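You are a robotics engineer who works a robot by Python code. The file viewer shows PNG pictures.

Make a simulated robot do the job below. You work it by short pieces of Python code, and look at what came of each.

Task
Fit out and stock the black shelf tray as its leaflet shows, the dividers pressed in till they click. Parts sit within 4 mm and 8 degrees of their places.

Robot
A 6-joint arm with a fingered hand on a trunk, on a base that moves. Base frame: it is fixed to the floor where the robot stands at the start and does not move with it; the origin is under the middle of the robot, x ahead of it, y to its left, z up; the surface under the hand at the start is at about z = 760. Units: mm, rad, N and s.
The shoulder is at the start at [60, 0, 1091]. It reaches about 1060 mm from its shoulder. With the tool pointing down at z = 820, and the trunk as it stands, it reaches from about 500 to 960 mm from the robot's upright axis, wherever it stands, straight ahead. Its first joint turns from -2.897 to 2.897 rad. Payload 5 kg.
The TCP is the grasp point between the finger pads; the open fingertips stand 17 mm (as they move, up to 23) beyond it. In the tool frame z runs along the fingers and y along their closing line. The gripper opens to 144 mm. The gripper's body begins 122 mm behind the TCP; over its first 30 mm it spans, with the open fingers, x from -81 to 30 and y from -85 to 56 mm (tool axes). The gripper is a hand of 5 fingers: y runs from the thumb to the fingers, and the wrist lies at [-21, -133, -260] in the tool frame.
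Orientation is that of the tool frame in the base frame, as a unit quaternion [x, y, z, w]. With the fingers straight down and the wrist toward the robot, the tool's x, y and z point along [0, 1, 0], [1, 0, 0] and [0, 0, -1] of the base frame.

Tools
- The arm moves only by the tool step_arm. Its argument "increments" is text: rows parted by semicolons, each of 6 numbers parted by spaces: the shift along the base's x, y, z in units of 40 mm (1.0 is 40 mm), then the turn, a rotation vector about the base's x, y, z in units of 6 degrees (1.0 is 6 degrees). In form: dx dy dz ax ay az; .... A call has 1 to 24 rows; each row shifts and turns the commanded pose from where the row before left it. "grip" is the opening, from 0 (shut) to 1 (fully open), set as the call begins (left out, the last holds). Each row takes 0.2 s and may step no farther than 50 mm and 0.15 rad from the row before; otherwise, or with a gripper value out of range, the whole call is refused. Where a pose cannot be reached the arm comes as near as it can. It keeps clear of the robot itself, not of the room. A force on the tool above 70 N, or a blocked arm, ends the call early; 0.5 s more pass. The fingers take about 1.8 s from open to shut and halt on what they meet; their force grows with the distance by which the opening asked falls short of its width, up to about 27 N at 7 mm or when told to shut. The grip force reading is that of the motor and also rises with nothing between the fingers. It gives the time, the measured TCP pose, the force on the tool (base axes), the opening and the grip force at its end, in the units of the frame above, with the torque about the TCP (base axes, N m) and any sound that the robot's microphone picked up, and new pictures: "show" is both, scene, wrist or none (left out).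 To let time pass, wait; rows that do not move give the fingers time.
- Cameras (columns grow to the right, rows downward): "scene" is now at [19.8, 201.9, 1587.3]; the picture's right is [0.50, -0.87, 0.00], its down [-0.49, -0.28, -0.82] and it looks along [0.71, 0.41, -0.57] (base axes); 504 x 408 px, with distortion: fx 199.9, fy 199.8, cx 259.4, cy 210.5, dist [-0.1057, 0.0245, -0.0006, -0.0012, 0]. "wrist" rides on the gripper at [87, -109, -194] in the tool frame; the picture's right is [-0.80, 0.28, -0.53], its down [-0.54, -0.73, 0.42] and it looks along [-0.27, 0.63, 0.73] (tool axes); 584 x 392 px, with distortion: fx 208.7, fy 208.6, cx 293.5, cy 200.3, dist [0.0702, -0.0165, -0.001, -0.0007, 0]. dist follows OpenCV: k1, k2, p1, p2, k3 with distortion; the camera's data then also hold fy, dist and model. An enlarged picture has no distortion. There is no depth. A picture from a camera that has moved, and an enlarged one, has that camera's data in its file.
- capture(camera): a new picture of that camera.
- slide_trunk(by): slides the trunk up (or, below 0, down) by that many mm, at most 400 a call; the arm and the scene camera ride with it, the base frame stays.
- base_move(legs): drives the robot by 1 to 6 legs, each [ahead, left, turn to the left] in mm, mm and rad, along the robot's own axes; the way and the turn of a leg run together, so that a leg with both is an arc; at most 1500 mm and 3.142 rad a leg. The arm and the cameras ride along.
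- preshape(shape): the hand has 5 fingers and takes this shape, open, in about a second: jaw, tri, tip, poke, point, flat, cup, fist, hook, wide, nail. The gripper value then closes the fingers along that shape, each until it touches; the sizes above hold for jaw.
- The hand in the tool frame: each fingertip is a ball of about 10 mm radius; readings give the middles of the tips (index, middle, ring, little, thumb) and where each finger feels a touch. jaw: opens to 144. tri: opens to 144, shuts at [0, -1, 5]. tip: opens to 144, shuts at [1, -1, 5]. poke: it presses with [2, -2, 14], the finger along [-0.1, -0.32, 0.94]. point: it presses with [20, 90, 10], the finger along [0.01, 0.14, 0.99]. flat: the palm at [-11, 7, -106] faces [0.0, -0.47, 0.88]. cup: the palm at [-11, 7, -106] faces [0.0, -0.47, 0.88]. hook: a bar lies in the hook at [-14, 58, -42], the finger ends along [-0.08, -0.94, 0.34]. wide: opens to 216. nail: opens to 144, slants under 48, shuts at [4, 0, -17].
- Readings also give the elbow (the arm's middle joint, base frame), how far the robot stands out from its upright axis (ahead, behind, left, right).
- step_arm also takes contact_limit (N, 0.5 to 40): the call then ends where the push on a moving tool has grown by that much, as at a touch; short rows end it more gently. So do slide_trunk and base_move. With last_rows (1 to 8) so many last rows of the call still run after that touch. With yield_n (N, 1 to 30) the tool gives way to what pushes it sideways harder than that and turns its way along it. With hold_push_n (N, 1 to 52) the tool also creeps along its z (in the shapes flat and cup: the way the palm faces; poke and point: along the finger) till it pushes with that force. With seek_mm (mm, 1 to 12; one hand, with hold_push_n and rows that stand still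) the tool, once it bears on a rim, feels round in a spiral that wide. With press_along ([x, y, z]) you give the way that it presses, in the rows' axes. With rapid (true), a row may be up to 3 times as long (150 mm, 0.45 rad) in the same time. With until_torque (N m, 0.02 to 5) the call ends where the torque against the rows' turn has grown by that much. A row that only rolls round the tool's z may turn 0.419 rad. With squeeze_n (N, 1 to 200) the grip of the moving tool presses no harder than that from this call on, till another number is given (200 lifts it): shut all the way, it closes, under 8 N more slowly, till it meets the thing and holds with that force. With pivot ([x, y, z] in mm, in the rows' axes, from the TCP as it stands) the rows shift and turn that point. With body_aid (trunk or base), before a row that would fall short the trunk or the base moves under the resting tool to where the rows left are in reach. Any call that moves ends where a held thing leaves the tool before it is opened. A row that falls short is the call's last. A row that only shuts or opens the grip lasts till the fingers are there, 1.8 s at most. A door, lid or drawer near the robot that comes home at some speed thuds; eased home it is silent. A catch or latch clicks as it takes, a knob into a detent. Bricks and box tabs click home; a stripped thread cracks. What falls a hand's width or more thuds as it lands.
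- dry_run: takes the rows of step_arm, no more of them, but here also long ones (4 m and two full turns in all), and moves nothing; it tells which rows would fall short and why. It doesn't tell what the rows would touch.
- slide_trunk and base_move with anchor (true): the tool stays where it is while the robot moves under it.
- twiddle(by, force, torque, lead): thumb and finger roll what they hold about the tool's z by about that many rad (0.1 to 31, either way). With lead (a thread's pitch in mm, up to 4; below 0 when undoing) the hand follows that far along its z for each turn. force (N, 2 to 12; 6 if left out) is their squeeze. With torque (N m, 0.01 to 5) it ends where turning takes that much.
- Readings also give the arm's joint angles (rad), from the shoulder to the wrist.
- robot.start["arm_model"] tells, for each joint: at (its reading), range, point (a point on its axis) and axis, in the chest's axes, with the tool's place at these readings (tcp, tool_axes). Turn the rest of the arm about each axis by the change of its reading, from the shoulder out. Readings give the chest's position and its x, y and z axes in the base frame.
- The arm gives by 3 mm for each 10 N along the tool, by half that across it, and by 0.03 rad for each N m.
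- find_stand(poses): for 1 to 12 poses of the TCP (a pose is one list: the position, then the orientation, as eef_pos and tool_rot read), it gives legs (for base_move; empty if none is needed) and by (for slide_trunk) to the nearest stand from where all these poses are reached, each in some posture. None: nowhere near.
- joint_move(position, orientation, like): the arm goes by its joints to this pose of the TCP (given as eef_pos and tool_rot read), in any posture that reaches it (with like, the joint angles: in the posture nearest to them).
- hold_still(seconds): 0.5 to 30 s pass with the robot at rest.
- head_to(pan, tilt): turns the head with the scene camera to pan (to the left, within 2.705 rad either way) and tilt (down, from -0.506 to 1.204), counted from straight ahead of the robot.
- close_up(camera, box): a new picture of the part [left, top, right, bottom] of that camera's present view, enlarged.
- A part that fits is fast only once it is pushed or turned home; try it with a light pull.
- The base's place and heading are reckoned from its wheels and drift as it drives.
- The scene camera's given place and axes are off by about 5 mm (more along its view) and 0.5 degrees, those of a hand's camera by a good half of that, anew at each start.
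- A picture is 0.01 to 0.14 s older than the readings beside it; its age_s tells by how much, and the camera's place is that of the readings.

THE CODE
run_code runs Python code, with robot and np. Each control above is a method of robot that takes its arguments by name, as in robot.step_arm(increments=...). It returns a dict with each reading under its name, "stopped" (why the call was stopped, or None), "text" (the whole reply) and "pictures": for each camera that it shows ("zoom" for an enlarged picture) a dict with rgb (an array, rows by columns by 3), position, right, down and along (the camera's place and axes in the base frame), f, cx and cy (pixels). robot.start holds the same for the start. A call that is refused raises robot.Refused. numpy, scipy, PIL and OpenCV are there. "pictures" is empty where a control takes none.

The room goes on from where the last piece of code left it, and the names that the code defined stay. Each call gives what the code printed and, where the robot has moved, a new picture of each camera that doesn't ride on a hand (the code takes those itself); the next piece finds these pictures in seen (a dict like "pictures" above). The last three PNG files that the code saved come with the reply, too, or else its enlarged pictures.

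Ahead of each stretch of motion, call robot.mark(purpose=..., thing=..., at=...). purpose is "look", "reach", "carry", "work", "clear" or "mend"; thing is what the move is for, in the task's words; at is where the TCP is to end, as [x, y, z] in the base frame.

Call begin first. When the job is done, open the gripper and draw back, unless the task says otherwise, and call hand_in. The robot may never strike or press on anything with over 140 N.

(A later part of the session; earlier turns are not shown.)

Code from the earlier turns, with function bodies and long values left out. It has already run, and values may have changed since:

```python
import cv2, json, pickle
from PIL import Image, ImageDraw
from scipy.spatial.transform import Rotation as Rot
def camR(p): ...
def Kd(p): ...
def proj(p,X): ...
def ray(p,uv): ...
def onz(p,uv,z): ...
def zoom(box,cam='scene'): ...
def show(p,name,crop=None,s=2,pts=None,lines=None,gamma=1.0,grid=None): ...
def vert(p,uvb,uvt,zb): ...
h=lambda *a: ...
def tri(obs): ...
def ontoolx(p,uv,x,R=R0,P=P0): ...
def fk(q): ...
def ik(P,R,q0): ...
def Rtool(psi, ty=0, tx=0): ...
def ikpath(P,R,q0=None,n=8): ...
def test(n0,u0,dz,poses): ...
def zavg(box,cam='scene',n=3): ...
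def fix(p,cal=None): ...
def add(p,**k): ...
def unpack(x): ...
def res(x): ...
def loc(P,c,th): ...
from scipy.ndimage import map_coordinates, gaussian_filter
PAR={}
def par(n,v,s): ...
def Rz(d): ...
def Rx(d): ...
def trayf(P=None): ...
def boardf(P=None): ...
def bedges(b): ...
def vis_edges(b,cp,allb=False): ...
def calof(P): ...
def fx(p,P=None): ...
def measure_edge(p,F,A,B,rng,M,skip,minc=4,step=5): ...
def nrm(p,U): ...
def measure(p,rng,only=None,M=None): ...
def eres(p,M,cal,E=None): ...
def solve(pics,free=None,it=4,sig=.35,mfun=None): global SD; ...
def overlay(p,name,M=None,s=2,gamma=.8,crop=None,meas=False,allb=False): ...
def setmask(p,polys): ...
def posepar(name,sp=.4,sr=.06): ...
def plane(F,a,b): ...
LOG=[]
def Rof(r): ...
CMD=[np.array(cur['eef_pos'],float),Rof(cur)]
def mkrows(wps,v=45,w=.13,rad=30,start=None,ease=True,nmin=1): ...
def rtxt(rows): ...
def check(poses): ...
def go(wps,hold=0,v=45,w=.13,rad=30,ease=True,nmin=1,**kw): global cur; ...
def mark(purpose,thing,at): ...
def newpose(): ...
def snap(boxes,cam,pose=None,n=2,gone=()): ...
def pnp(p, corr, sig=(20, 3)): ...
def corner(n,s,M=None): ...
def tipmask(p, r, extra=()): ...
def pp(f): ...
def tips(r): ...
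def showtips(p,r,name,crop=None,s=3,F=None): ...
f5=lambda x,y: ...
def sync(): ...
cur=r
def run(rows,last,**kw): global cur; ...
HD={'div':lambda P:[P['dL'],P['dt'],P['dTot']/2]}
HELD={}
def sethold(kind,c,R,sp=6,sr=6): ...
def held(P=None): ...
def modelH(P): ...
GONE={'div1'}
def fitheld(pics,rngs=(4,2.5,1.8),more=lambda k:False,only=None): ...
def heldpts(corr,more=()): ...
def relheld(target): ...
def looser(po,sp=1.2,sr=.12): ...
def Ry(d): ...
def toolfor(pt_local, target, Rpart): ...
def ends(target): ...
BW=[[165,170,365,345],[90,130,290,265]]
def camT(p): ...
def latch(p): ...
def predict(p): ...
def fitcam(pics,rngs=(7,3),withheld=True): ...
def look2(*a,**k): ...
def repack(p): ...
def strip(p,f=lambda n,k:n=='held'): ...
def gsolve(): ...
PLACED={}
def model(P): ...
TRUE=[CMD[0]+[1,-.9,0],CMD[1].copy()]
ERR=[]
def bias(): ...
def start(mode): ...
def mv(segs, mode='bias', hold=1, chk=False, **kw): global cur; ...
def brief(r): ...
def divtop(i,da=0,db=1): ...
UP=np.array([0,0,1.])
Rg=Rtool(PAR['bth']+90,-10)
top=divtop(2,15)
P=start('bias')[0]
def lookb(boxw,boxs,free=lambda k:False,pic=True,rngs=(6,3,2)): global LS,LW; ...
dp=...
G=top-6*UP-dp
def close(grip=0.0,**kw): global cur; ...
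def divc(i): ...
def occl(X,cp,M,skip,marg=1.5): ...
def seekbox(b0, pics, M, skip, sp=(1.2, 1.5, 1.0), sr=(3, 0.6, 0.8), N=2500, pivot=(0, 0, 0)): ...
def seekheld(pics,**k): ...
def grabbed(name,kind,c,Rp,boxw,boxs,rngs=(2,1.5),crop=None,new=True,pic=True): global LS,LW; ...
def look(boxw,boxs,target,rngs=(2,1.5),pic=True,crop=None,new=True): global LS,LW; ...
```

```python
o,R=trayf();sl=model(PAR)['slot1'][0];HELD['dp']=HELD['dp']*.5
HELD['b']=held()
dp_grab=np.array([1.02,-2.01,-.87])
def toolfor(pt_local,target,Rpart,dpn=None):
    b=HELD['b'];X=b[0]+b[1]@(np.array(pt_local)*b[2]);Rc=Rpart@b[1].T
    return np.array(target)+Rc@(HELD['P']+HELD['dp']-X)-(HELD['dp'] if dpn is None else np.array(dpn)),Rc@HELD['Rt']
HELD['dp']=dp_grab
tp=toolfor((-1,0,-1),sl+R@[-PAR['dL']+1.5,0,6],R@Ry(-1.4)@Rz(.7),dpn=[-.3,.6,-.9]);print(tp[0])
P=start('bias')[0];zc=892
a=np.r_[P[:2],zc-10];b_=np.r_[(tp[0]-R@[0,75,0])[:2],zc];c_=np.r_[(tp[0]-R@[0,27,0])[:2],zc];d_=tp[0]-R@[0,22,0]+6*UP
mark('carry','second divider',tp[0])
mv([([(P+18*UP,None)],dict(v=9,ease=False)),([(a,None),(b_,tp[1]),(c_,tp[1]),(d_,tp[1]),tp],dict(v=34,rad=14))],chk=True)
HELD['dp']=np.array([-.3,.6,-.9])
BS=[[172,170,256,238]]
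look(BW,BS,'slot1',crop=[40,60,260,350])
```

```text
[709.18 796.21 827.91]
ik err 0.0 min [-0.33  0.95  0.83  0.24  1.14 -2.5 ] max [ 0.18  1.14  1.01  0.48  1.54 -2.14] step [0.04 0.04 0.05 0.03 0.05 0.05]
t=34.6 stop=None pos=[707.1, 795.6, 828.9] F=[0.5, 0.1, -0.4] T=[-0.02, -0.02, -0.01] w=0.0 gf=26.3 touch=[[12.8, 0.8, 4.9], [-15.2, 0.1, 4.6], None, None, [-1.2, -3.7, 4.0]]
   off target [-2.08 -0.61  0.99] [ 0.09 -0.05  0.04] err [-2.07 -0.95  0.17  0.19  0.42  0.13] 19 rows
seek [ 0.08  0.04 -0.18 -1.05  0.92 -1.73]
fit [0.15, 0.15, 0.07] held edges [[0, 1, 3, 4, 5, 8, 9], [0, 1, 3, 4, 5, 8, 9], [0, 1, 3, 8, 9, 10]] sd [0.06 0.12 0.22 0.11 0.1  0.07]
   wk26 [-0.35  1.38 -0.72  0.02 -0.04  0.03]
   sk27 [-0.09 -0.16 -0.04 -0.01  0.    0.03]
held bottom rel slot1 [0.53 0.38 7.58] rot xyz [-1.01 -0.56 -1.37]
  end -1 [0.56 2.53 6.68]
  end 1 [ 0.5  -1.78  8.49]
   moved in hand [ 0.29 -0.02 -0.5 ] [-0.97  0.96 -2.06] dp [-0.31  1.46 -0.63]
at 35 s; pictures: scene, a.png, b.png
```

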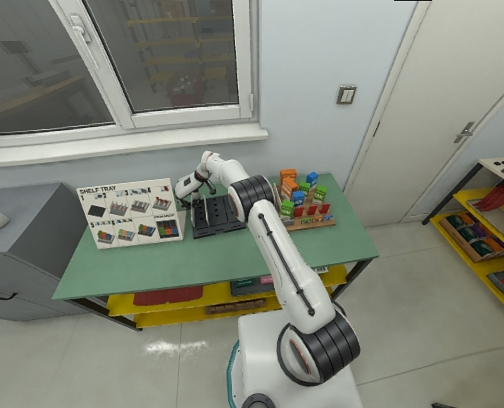

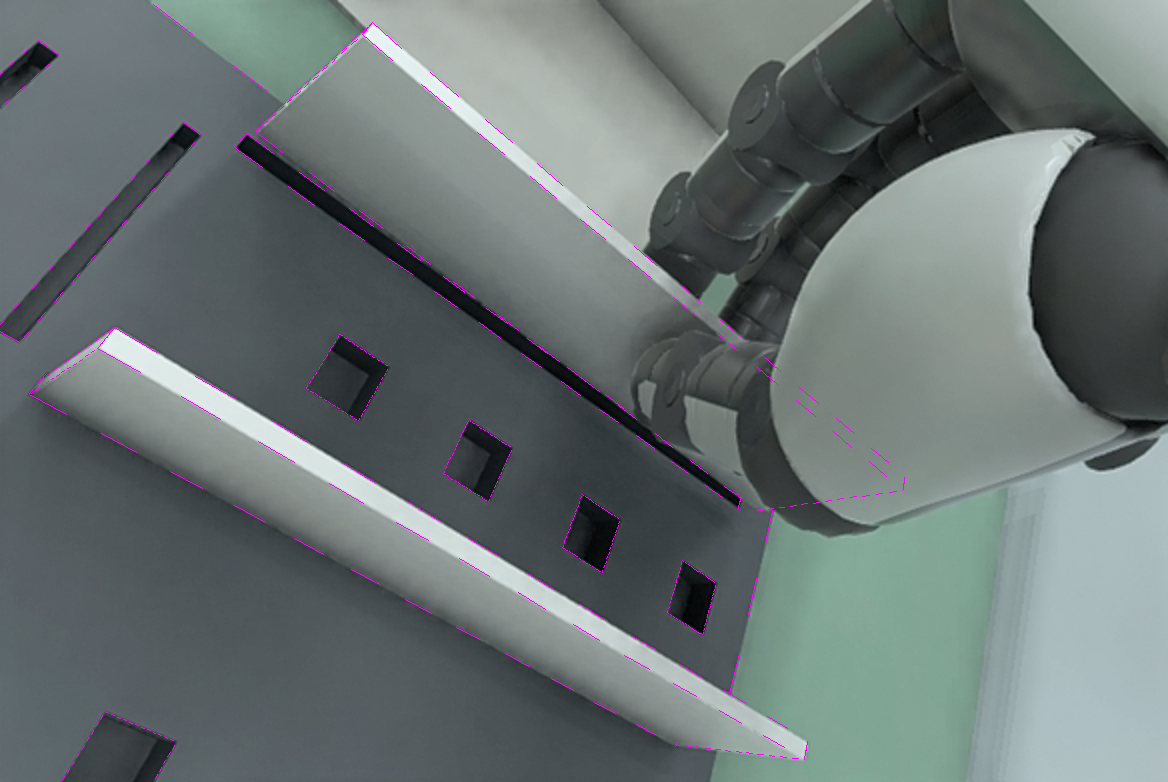

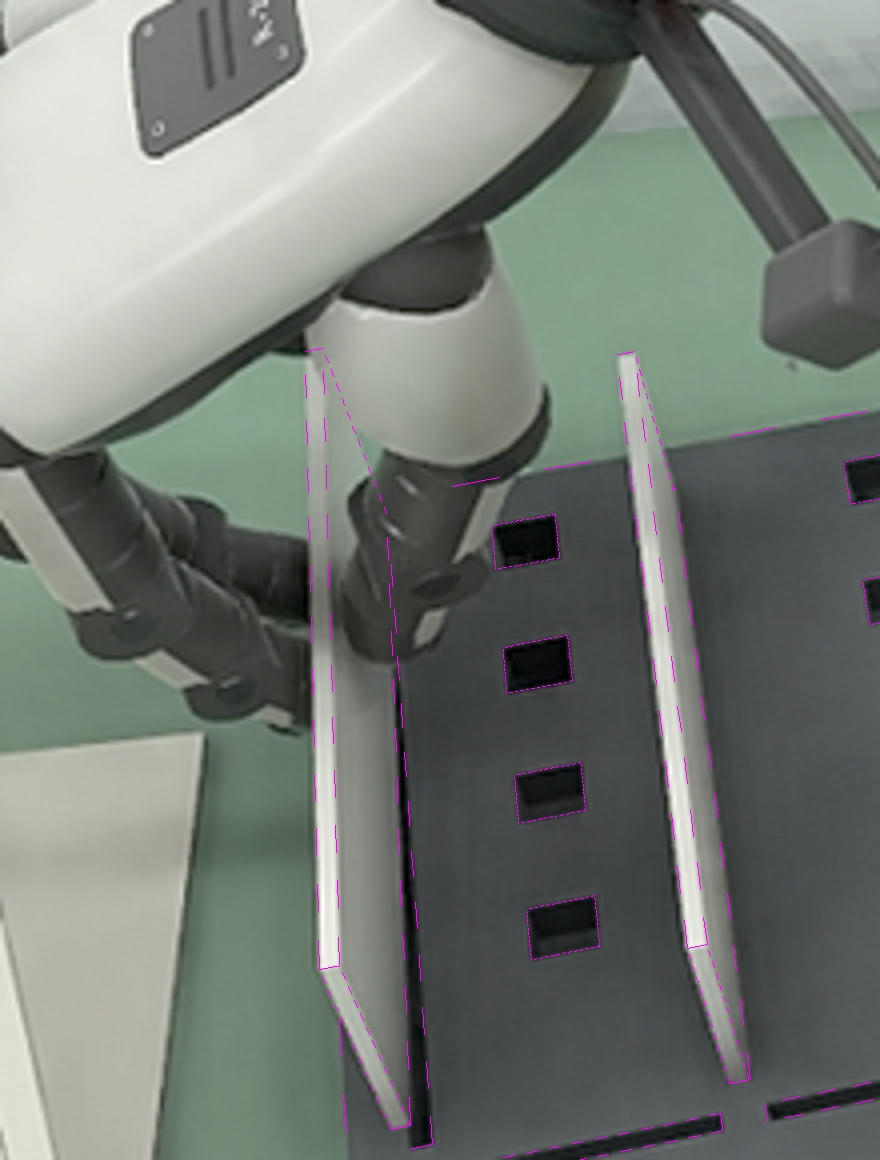

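```python
def insert_div(target):
    o,R=trayf();sl=model(PAR)[target][0];L=PAR['dL']
    t0=toolfor((-1,0,-1),sl+R@[-L+1.1,0,2.2],R@Ry(-1.3))
    t1=toolfor((-1,0,-1),sl+R@[-L+1.0,0,-2.0],R@Ry(-1.3))
    t2=toolfor((-1,0,-1),sl+R@[-L-0.3,0,-2.8],R@Ry(-1.2))
    t3=toolfor((0,0,-1),sl+R@[-0.2,0,-5.5],R)
    return mv([([t0],dict(v=3,w=.012,ease=False)),([t1],dict(v=2.2,ease=False)),([t2,t3],dict(v=2,w=.011,rad=0,ease=False))],mode='meas',contact_limit=4)
mark('work','second divider into its slot',toolfor((0,0,-1),sl+R@[0,0,-5.5],R)[0])
insert_div('slot1');look(BW,BS,'slot1',crop=[40,60,260,350])
```

```text
t=36.8 stop=stopped in row 9: the force on the tool changed by as much as was asked; the commanded pose now lies on the row's line, as far along as the tool got pos=[707.2, 795.0, 819.2] F=[1.0, 1.3, 0.0] T=[0.05, -0.05, 0.02] w=0.0 gf=27.3 touch=[[12.0, 0.9, 5.0], [-9.8, 0.1, 5.4], None, None, [0.6, -4.0, 4.0]] stopped in row 9=the force on the tool changed by as much as was asked; the commanded pose now lies on the row's line, as far along as the tool got
   off target [-0.    0.32  3.52] [ 0.05 -0.7   0.13] err [-0.68 -0.54 -0.49  0.16  0.45  0.09] 10 rows
seek [-1.19 -0.39 -0.8   0.6  -0.57 -0.  ]
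fit [0.16, 0.15, 0.07] held edges [[1, 3, 5, 8, 9], [1, 3, 5, 8, 9], [1, 3, 8, 9, 10]] sd [0.07 0.13 0.27 0.32 0.16 0.07]
   sk29 [-0.06 -0.15 -0.06 -0.02  0.    0.03]
   wk28 [-0.08  0.36 -0.17  0.04 -0.06  0.13]
held bottom rel slot1 [-0.49 -0.18 -2.25] rot xyz [ 1.39 -1.66 -0.02]
  end -1 [-0.45 -0.12 -4.87]
  end 1 [-0.53 -0.24  0.36]
   moved in hand [-1.   -0.09 -0.52] [ 1.5 -0.9 -0.2] dp [-0.27  0.63  0.02]
at 37 s; pictures: scene, a.png, b.png
```

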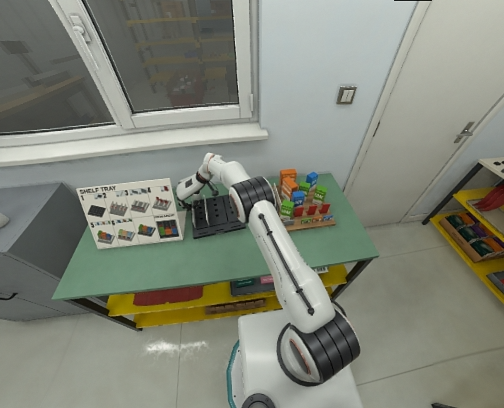

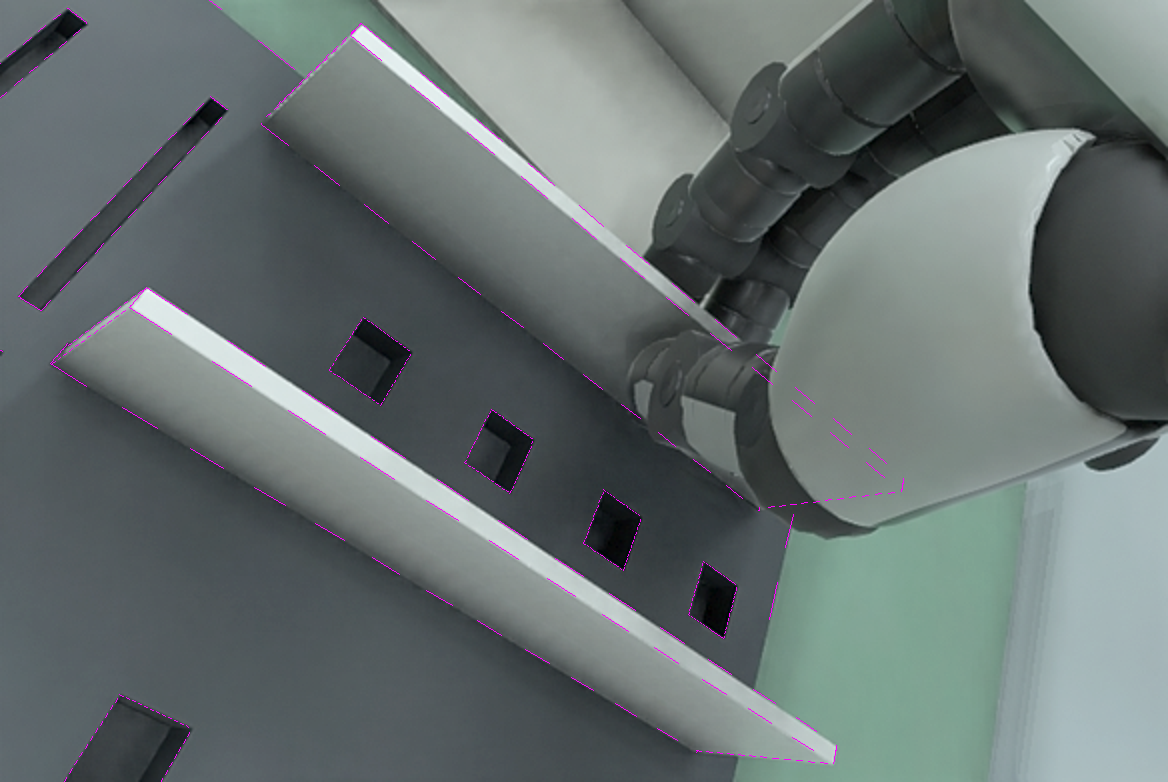

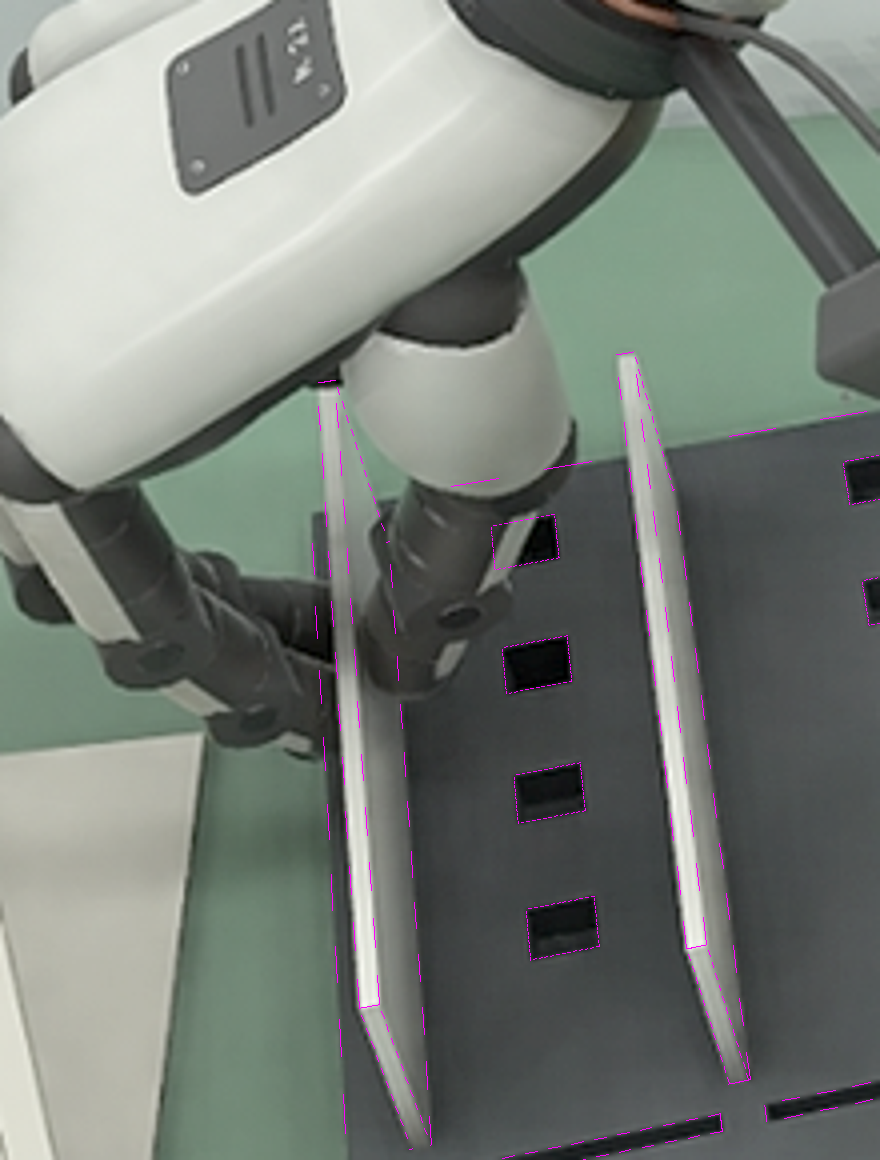

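```python
P,Rt=start('meas');Rl=R@Rz(.25)@R.T
t1=(P+R@[0,1.2,0],Rl@Rt);t2=(P+R@[0.3,1.2,-3.8],R@Ry(.8)@R.T@Rl@Rt)
mv([([t1],dict(v=1.3,ease=False)),([t2],dict(v=1.4,ease=False))],mode='meas',contact_limit=5)
look(BW,BS,'slot1',crop=[40,60,260,350])
```

```text
t=38.0 stop=None pos=[708.0, 796.5, 817.6] F=[2.3, 0.5, 0.3] T=[-0.01, -0.04, 0.01] w=0.0 gf=26.6 touch=[[12.2, 0.5, 5.3], [-9.6, -0.5, 5.4], None, None, [0.0, -4.7, 4.1]]
   off target [0.99 0.28 2.2 ] [ 0.07  0.27 -0.12] err [ 0.31 -0.26  1.71  0.23  0.72 -0.03] 5 rows
seek [-0.07  0.15  0.44  0.1   0.42  0.07]
fit [0.16, 0.13, 0.07] held edges [[1, 3, 5, 8, 9], [1, 3, 5, 8, 9], [1, 3, 8, 9, 10]] sd [0.07 0.14 0.26 0.34 0.16 0.07]
   wk30 [ 0.03  0.43 -1.1   0.01 -0.08  0.06]
   sk31 [-0.05 -0.15 -0.07 -0.01  0.    0.03]
held bottom rel slot1 [-0.54  0.45 -5.03] rot xyz [ 1.   -0.22  0.08]
  end -1 [-0.54  0.33 -5.39]
  end 1 [-0.54  0.56 -4.68]
   moved in hand [ 0.05 -0.11  0.33] [-0.48  0.43  0.04] dp [ 0.09  0.52 -0.99]
at 38 s; pictures: scene, a.png, b.png
```

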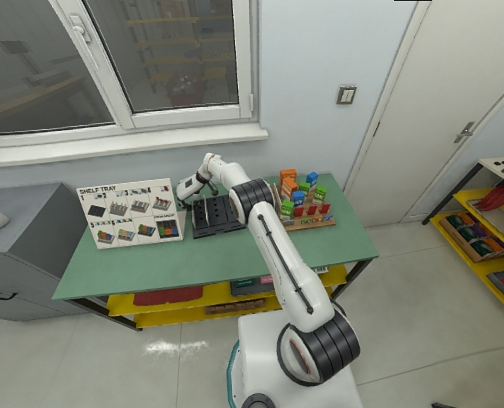

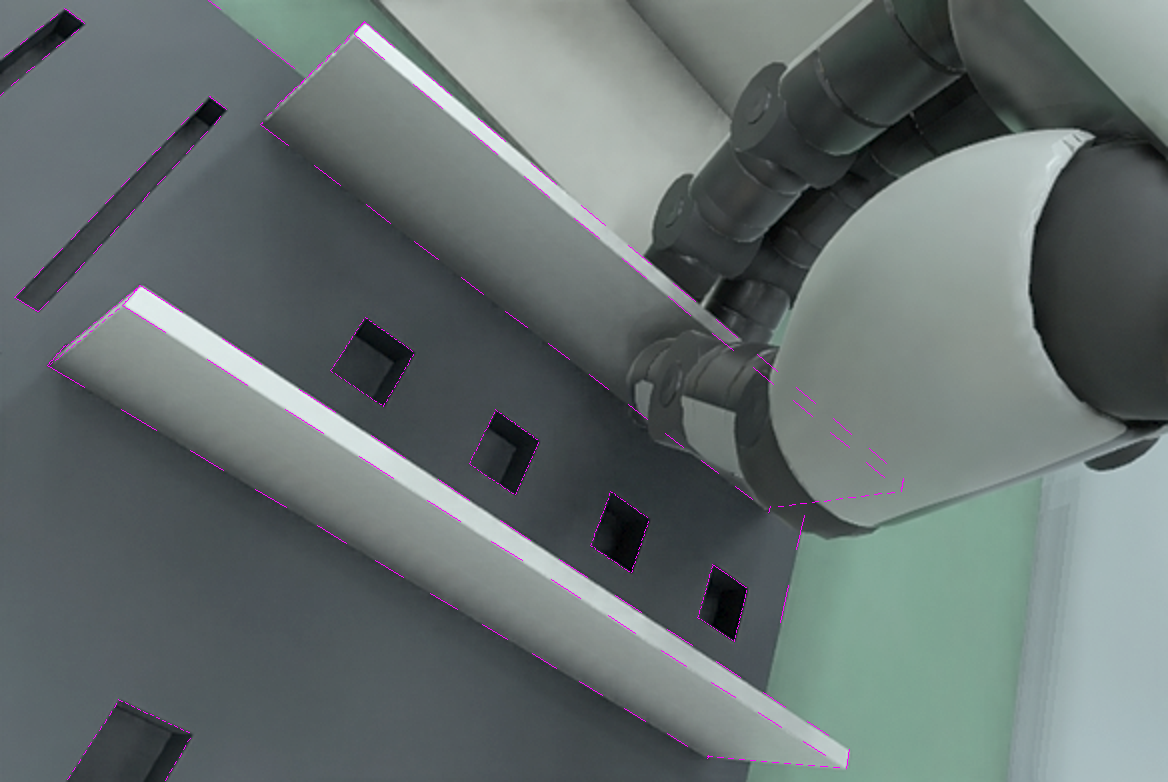

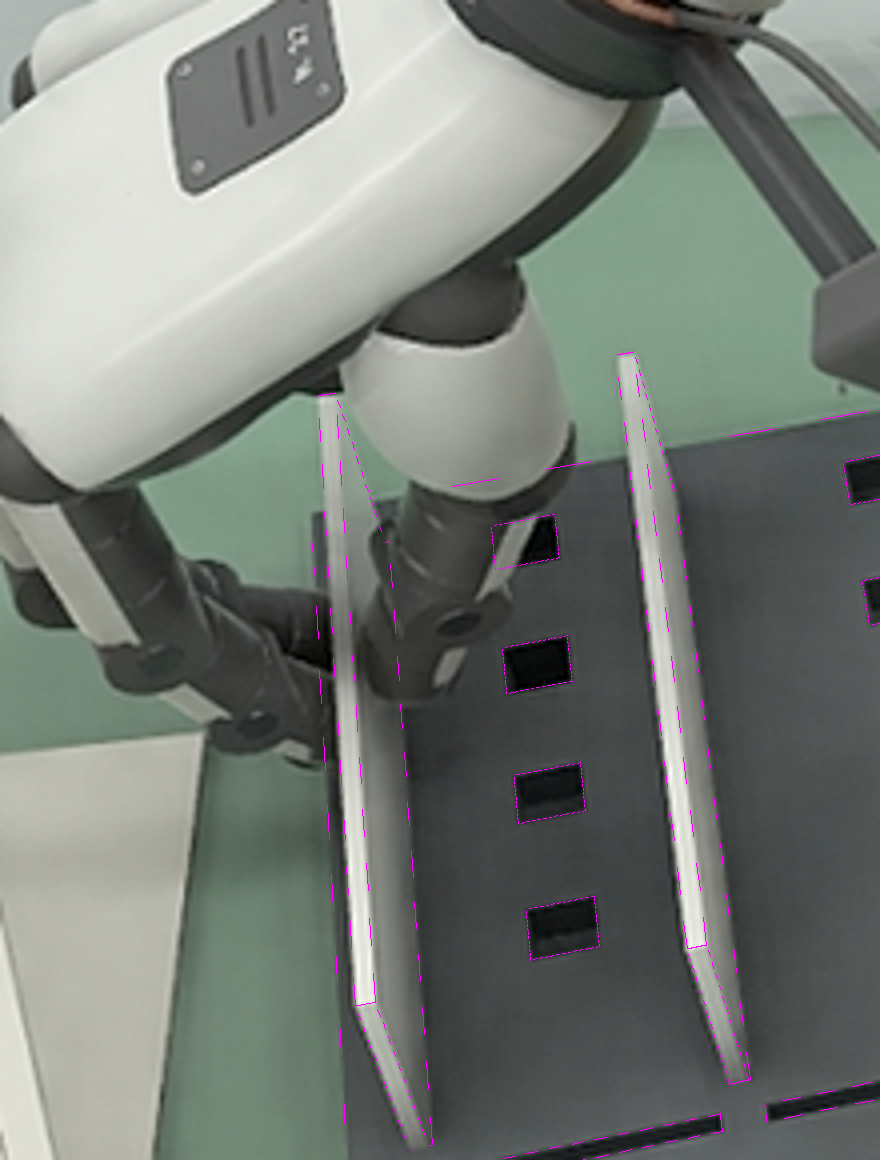

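```python
def press(thing,depth,extra=9.4,side=(0,0,0),limit=22,v=2.0):
    P,Rt=start('meas');mark('work','press '+thing+' till it clicks',P-depth*UP)
    return mv([([(P+np.array(side)-(depth+extra)*UP,None)],dict(v=v,ease=False))],mode='meas',contact_limit=limit)
def pull(thing,f=-4):
    P,Rt=start('meas');mark('work','light pull on '+thing,P+UP)
    d=(cur['force'][2]-f)/1.78
    return mv([([(P+d*UP,None)],dict(v=3.6,ease=False))],mode='meas',hold=2)
r=press('second divider',3.3,side=R@[.5,0,0])
if r.get('heard'):
    pull('second divider')
look(BW,BS,'slot1',pic=False)
```

```text
t=40.1 stop=None pos=[709.4, 796.6, 810.8] F=[0.4, -2.1, 13.8] T=[-0.04, -0.01, 0.03] w=0.0 gf=27.1 touch=[[12.0, 0.7, 4.4], [-11.5, 1.4, 5.3], None, None, [0.1, -2.7, 4.6]] heard=snap
   off target [ 0.94 -0.09  5.9 ] [ 0.14 -0.09  0.  ] err [ 1.25 -0.36  7.61  0.37  0.63 -0.03] 8 rows
t=41.3 stop=None pos=[709.5, 796.3, 813.0] F=[3.4, 2.5, -2.7] T=[0.0, 0.0, 0.05] w=0.0 gf=26.9 mean force=[3.14, 3.24, -2.43] touch=[[11.9, 1.7, 5.0], [-9.1, 0.8, 4.5], None, None, [0.5, -2.6, 4.0]]
   off target [ 0.1 -0.3 -7.8] [-0.17  0.19  0.11] err [ 1.35 -0.66 -0.19  0.2   0.82  0.08] 5 rows
seek [-0.28  0.63  0.09 -0.23  0.15 -0.06]
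fit [0.17, 0.16, 0.06] held edges [[1, 3, 5, 8, 9], [1, 3, 5, 8, 9], [1, 3, 8, 9, 10]] sd [0.07 0.14 0.26 0.35 0.17 0.07]
   wk32 [-0.45  1.25 -0.34  0.   -0.13  0.07]
   sk33 [-0.07 -0.15 -0.05 -0.01  0.    0.04]
held bottom rel slot1 [-0.26  0.13 -9.49] rot xyz [0.01 0.16 0.08]
  end -1 [-0.26  0.01 -9.24]
  end 1 [-0.26  0.24 -9.74]
   moved in hand [-0.23  0.27 -0.1 ] [-0.96  0.3  -0.06] dp [-0.28  1.34 -0.2 ]
at 41 s; pictures: scene, z.png
```

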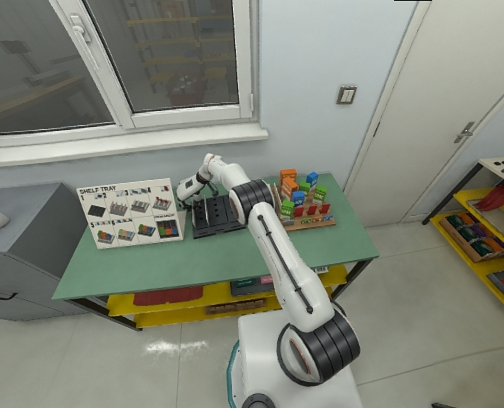

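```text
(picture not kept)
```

```python
PLACED['D1']=('slot1',[0,0,22.55],[PAR['dL'],2,22.55],'plate')
top=divtop(3,0,1.5);P=start('bias')[0];Rt=start('bias')[1]
mark('clear','second divider',P+32*UP-R@[0,12,0]);mark('reach','third divider',top-6*UP)
r=mv([([(P+.5*UP,None)],dict(v=2,ease=False)),([(P+33*UP-R@[0,1,0],None),(P+48*UP-R@[0,45,0],Rt),(top+52*UP,Rg),(top+28*UP,Rg)],dict(v=40,rad=14))],grip=0.10,chk=True)
dp=lookb([[130,180,350,380],[0,110,190,260],[165,40,335,215]],[[244,170,328,238]],free=lambda k:k in('L_d3','L_d4'));pp(lambda k:k[:2]=='L_')
```

```text
ik err 0.0 min [-0.32  0.96  0.85  0.25  1.17 -2.56] max [ 0.24  1.15  1.06  0.49  1.53 -2.17] step [0.05 0.05 0.06 0.04 0.05 0.05]
t=46.5 stop=None pos=[855.6, 404.0, 842.9] F=[0.2, 0.8, -0.6] T=[-0.02, 0.05, -0.02] w=15.9 gf=0.1
   off target [-0.27 -2.   -0.59] [-0.07  0.14 -0.4 ] err [-0.95 -2.54 -1.08  0.16  0.56 -0.33] 15 rows
fit [0.44, 0.32, 0.13, 0.11] [ 2.15 -0.93 -0.48 -0.05  0.03  0.12] dp [ 1.78 -0.9  -0.63]
L_d1=0.00(0.00), L_d2=6.67(0.00), L_d3=3.87(0.06), L_d4=-0.03(0.05)
at 47 s; pictures: scene, a.png, b.png
```

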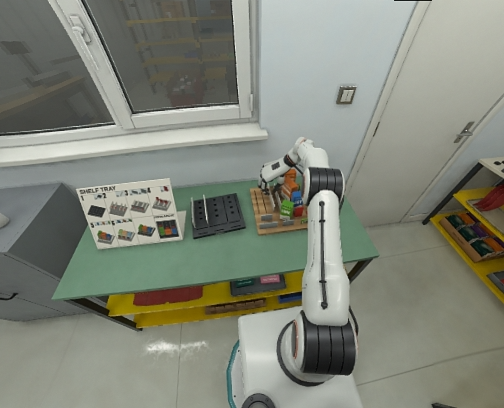

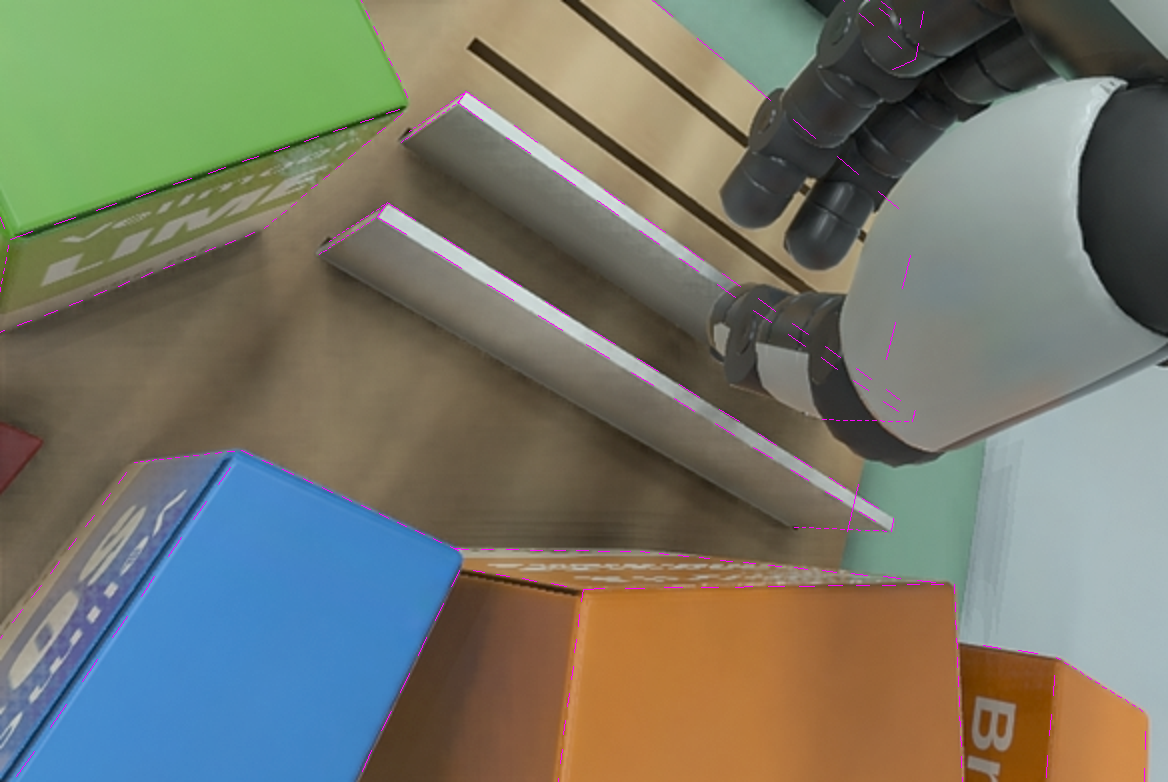

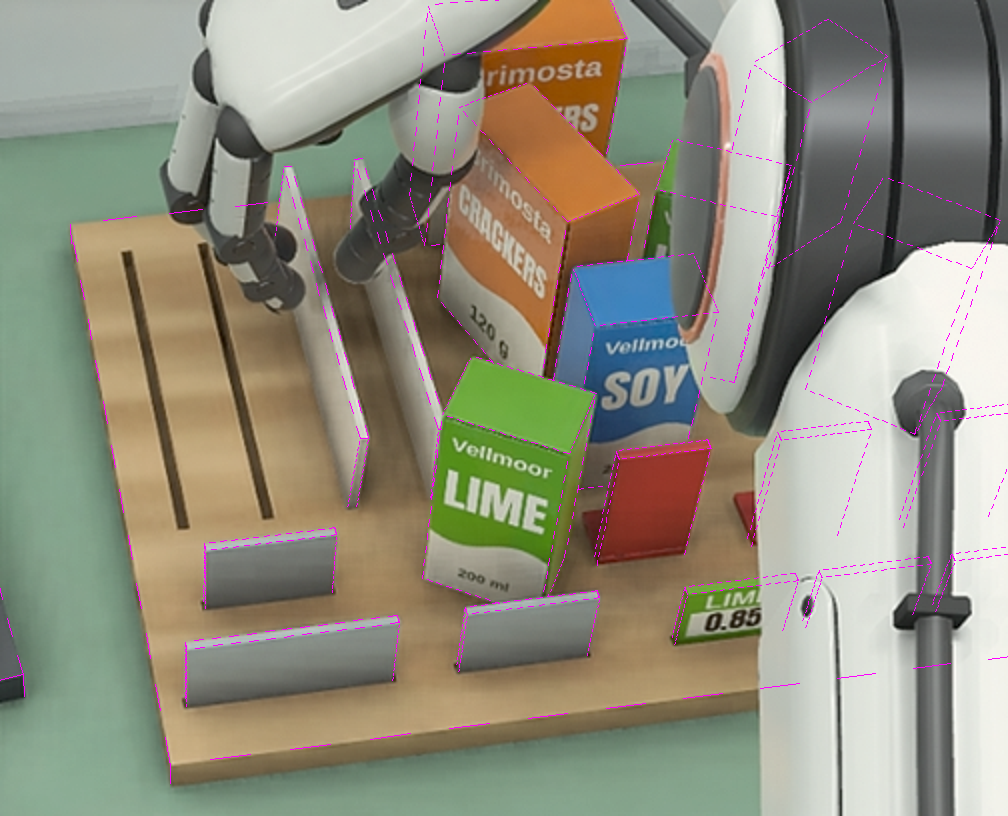

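```python
G=top-5.5*UP-dp
mark('reach','third divider',G)
mv([([(G,Rg)],dict(v=14))],mode='meas',hold=0)
close()
grabbed('div3','div',*divc(3),[[130,170,350,360],[0,110,190,260],[165,40,335,215]],[[244,170,328,238]],crop=[60,40,290,290])
```

```text
t=47.8 stop=None pos=[855.6, 408.2, 811.3] F=[-1.1, 0.4, -0.8] T=[0.03, 0.03, -0.01] w=15.9 gf=0.1
   off target [1.51 1.3  0.68] [-0.01  0.26  0.06] err [ 0.56 -1.24 -0.4   0.14  0.82 -0.27] 4 rows
t=49.3 stop=None pos=[855.6, 408.1, 811.2] F=[0.1, -0.8, -0.3] T=[-0.02, 0.01, 0.05] w=0.1 gf=27.3 mean force=[0.27, -0.33, -0.01] touch=[[12.4, 1.8, 4.6], [-10.3, 1.0, 5.4], None, None, [0.6, -2.8, 3.7]]
seek [-0.05  3.44 -0.02 -1.13 -0.21 -0.29]
fit [0.37, 0.45, 0.23, 0.12] held edges [[1, 3, 5, 8, 9], [8, 9], [1, 3, 5, 8, 9], [1, 3, 8, 9]] sd [0.08 0.28 0.27 0.48 0.15 0.13]
   sk37 [-0.03 -0.12  0.01 -0.01 -0.    0.02]
   wk36 [ 1.25  0.34 -0.45 -0.08  0.23  0.06]
held moved [-0.35  2.36 -0.16] [-3.51  0.1  -0.1 ] in tool [ 4.89 -1.31 21.68] dp [ 0.42  0.18 -0.97]
at 49 s; pictures: scene, a.png, b.png
```

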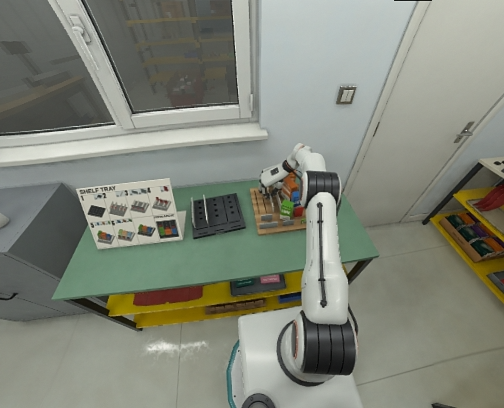

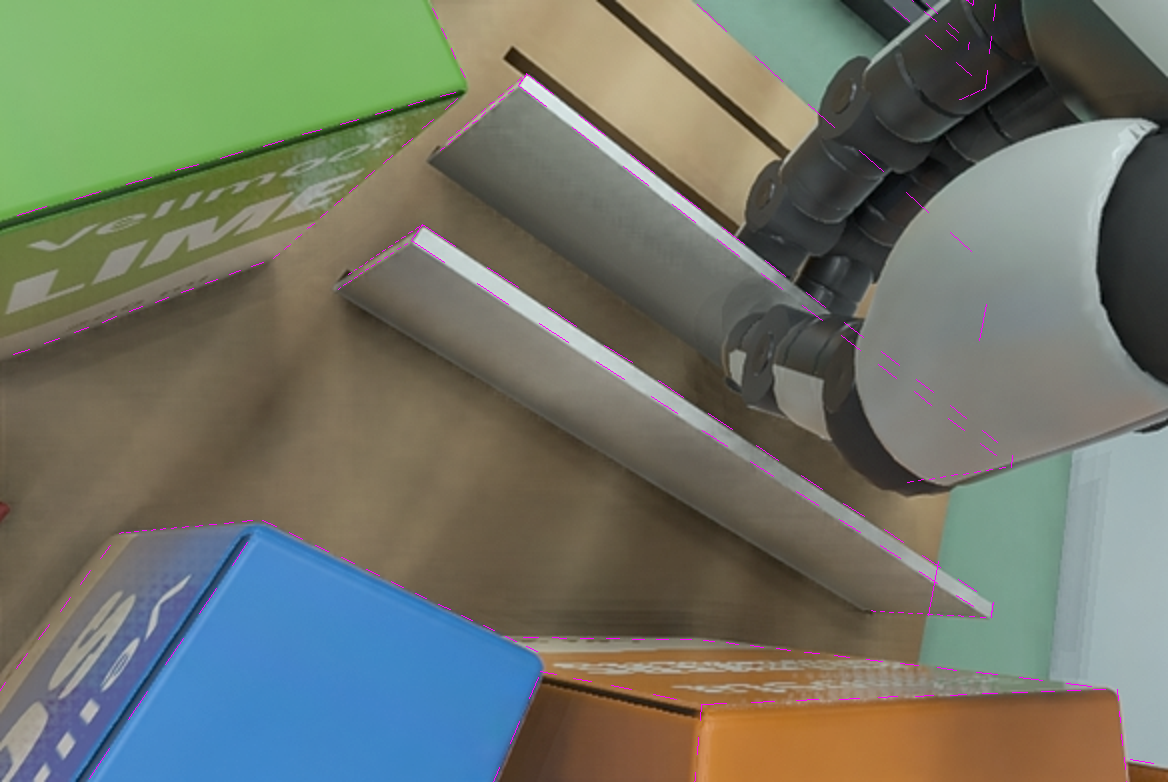

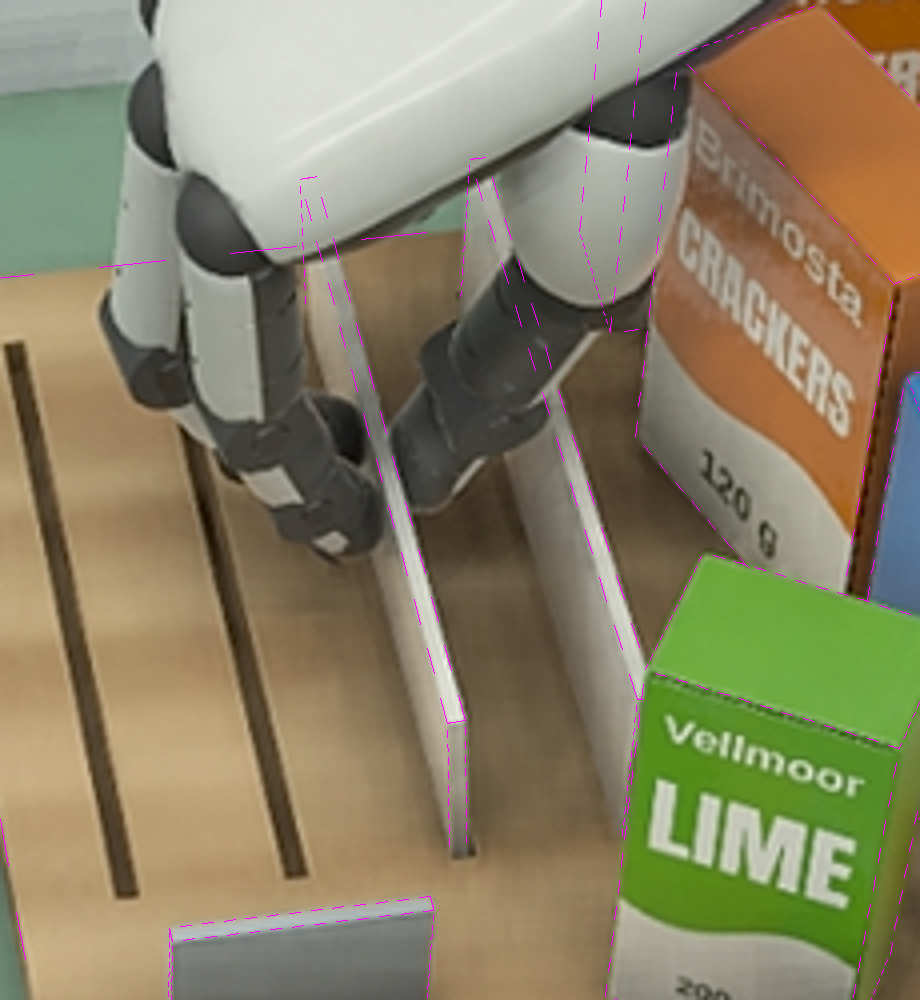

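```python
sl=model(PAR)['slot3'][0];o,R=trayf()
tp=toolfor((-1,0,-1),sl+R@[-PAR['dL']+1.5,0,6],R@Ry(-1.6)@Rz(1.5)@Rx(.5),dpn=[-.3,.6,-.7]);print(tp[0])
P=start('bias')[0]
mark('carry','third divider',tp[0])
mv([([(P+18*UP,None)],dict(v=9,ease=False)),([(P+46*UP,None),(tp[0]+20*UP,tp[1]),tp],dict(v=36,rad=16))],chk=True)
HELD['dp']=np.array([-.3,.6,-.7]);BS=[[186,175,270,243]]
look(BW,BS,'slot3',crop=[110,60,330,330])
```

```text
[758.45 640.46 831.25]
ik err 0.0 min [-0.09  0.96  0.91  0.27  1.26 -2.57] max [ 0.23  1.1   1.11  0.5   1.51 -2.46] step [0.04 0.04 0.05 0.03 0.04 0.02]
t=52.5 stop=None pos=[758.0, 641.2, 831.2] F=[0.5, 0.2, -0.7] T=[-0.02, 0.02, -0.01] w=0.1 gf=27.2 touch=[[12.5, 1.2, 3.6], [-11.2, 0.8, 4.8], None, None, [0.6, -3.6, 3.5]]
   off target [-0.45  0.74 -0.05] [-0.11  0.34 -0.28] err [-0.93 -0.34 -0.64 -0.02  0.9  -0.31] 13 rows
seek [-0.01 -0.17 -0.27 -0.24  0.66 -1.95]
fit [0.08, 0.13, 0.07] held edges [[0, 1, 3, 4, 5, 8, 9], [0, 1, 3, 4, 5, 8, 9], [1, 2, 3, 8, 9, 11]] sd [0.06 0.1  0.18 0.1  0.11 0.07]
   wk38 [-0.33  0.27 -1.62 -0.08 -0.02  0.1 ]
   sk39 [-0.36 -0.32  0.27 -0.01  0.    0.01]
held bottom rel slot3 [1.16 1.46 9.35] rot xyz [ 0.35 -0.89 -0.78]
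  end -1 [1.18 2.69 7.94]
  end 1 [ 1.14  0.23 10.76]
   moved in hand [-0.18 -0.3  -0.01] [-0.2   0.63 -1.97] dp [-0.56  0.15 -1.83]
at 53 s; pictures: scene, a.png, b.png
```

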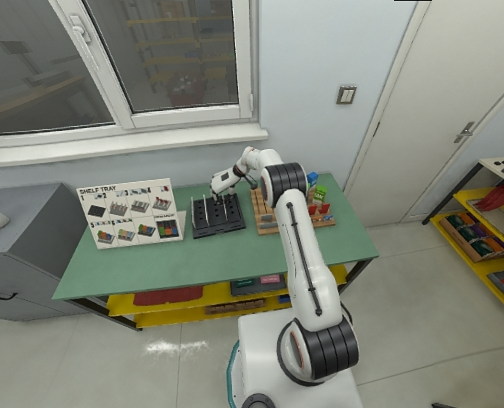

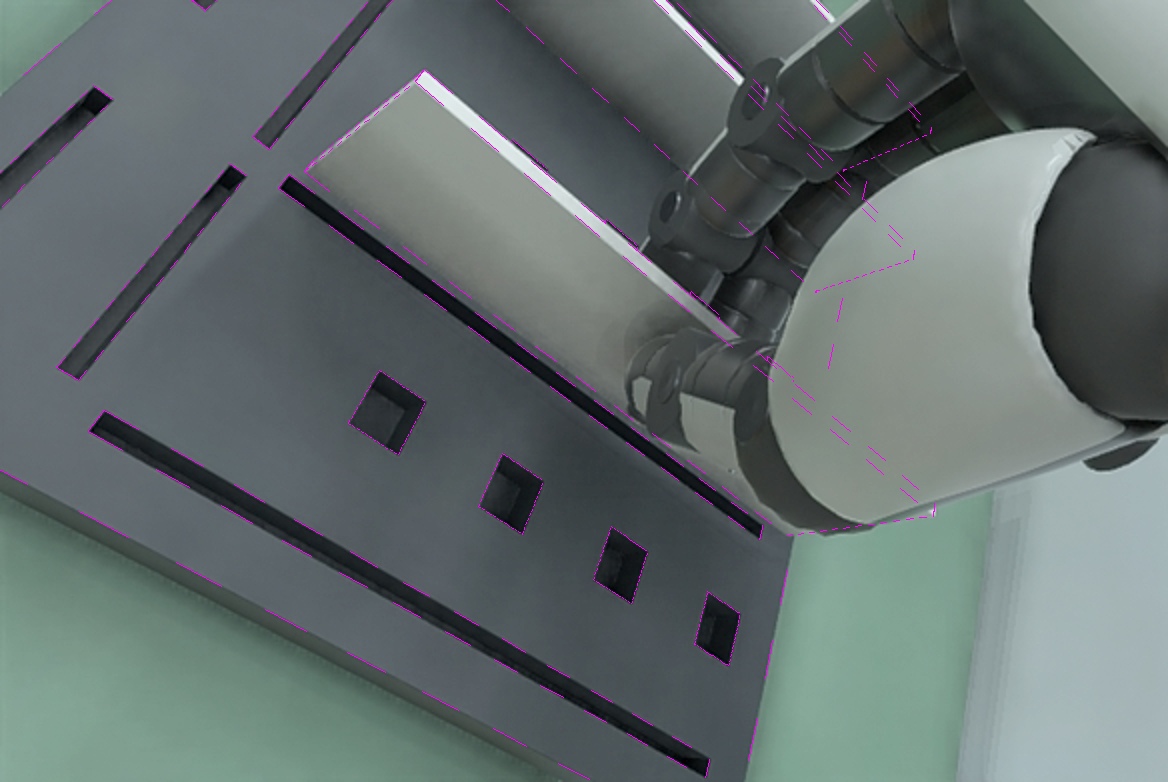

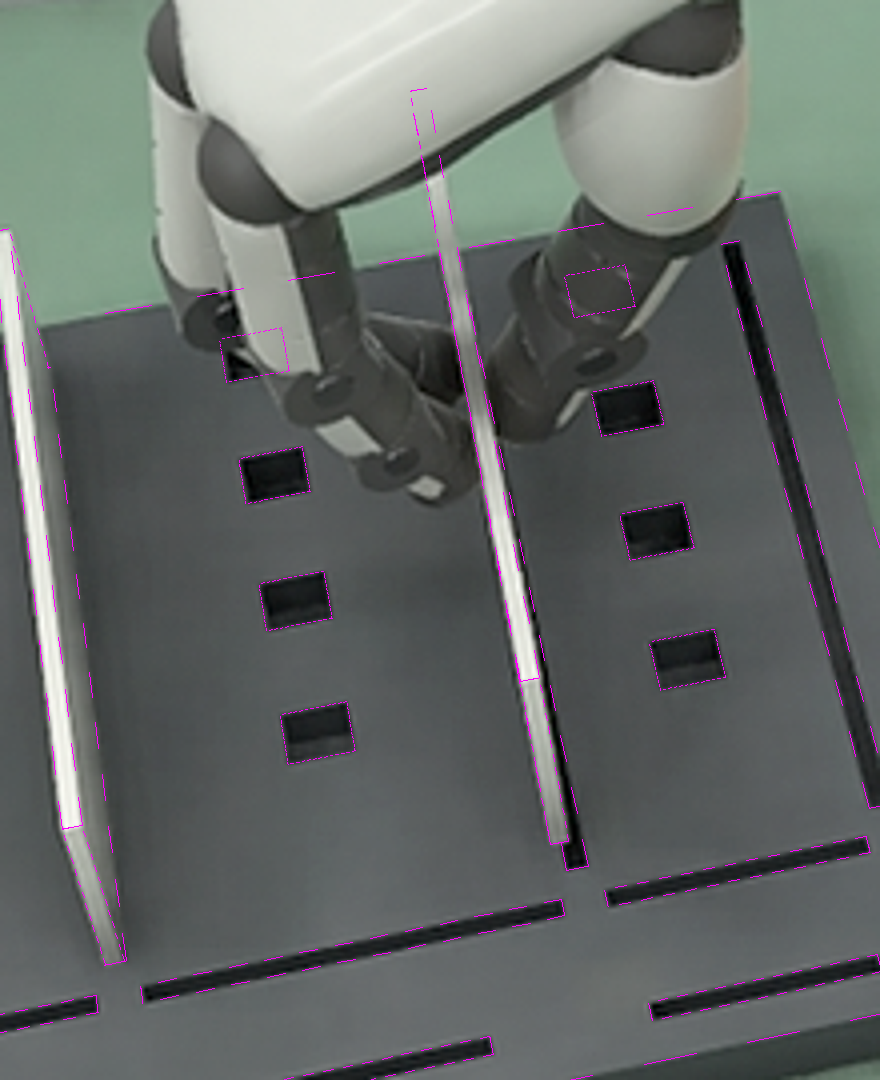

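```python
def insert_div(target,bb=.4):
    o,R=trayf();sl=model(PAR)[target][0];L=PAR['dL']
    t0=toolfor((-1,0,-1),sl+R@[-L+1.2,bb*.6,2.2],R@Ry(-1.3))
    t1=toolfor((-1,0,-1),sl+R@[-L+1.1,bb,-2.0],R@Ry(-1.3))
    t2=toolfor((-1,0,-1),sl+R@[-L+0.0,bb,-2.8],R@Ry(-1.2))
    t3=toolfor((0,0,-1),sl+R@[0,bb,-5.5],R)
    return mv([([t0],dict(v=3,w=.012,ease=False)),([t1],dict(v=2.2,ease=False)),([t2,t3],dict(v=2,w=.011,rad=0,ease=False))],mode='meas',contact_limit=5)
mark('work','third divider into its slot',toolfor((0,0,-1),sl+R@[0,0,-5.5],R)[0])
insert_div('slot3');look(BW,BS,'slot3',crop=[110,60,330,330])
```

```text
t=54.8 stop=stopped in row 9: the force on the tool changed by as much as was asked; the commanded pose now lies on the row's line, as far along as the tool got pos=[757.3, 638.6, 818.6] F=[-1.4, -1.1, 0.7] T=[0.04, -0.02, 0.06] w=0.1 gf=26.6 touch=[[13.0, 1.1, 4.0], [-11.8, 1.0, 5.2], None, None, [1.5, -2.2, 3.8]] stopped in row 9=the force on the tool changed by as much as was asked; the commanded pose now lies on the row's line, as far along as the tool got
   off target [-0.61 -1.72  2.25] [ 0.48 -0.66  0.16] err [-0.56 -0.96 -0.6   0.13  0.6  -0.11] 9 rows
seek [ 0.22  0.52 -0.32  0.58 -1.08 -0.04]
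fit [0.09, 0.15, 0.07] held edges [[1, 3, 5, 8, 9], [1, 3, 5, 8, 9], [1, 3, 8, 9, 11]] sd [0.07 0.13 0.26 0.31 0.16 0.08]
   wk40 [ 0.67  0.67 -1.57  0.14  0.03  0.09]
   sk41 [-0.31 -0.23  0.16 -0.    0.    0.  ]
held bottom rel slot3 [ 0.59  0.53 -3.01] rot xyz [ 0.45 -2.18 -0.05]
  end -1 [ 0.65  0.62 -6.46]
  end 1 [0.52 0.44 0.43]
   moved in hand [0.03 0.13 0.02] [ 0.15 -1.45 -0.26] dp [ 0.31  1.15 -1.21]
at 55 s; pictures: scene, a.png, b.png
```

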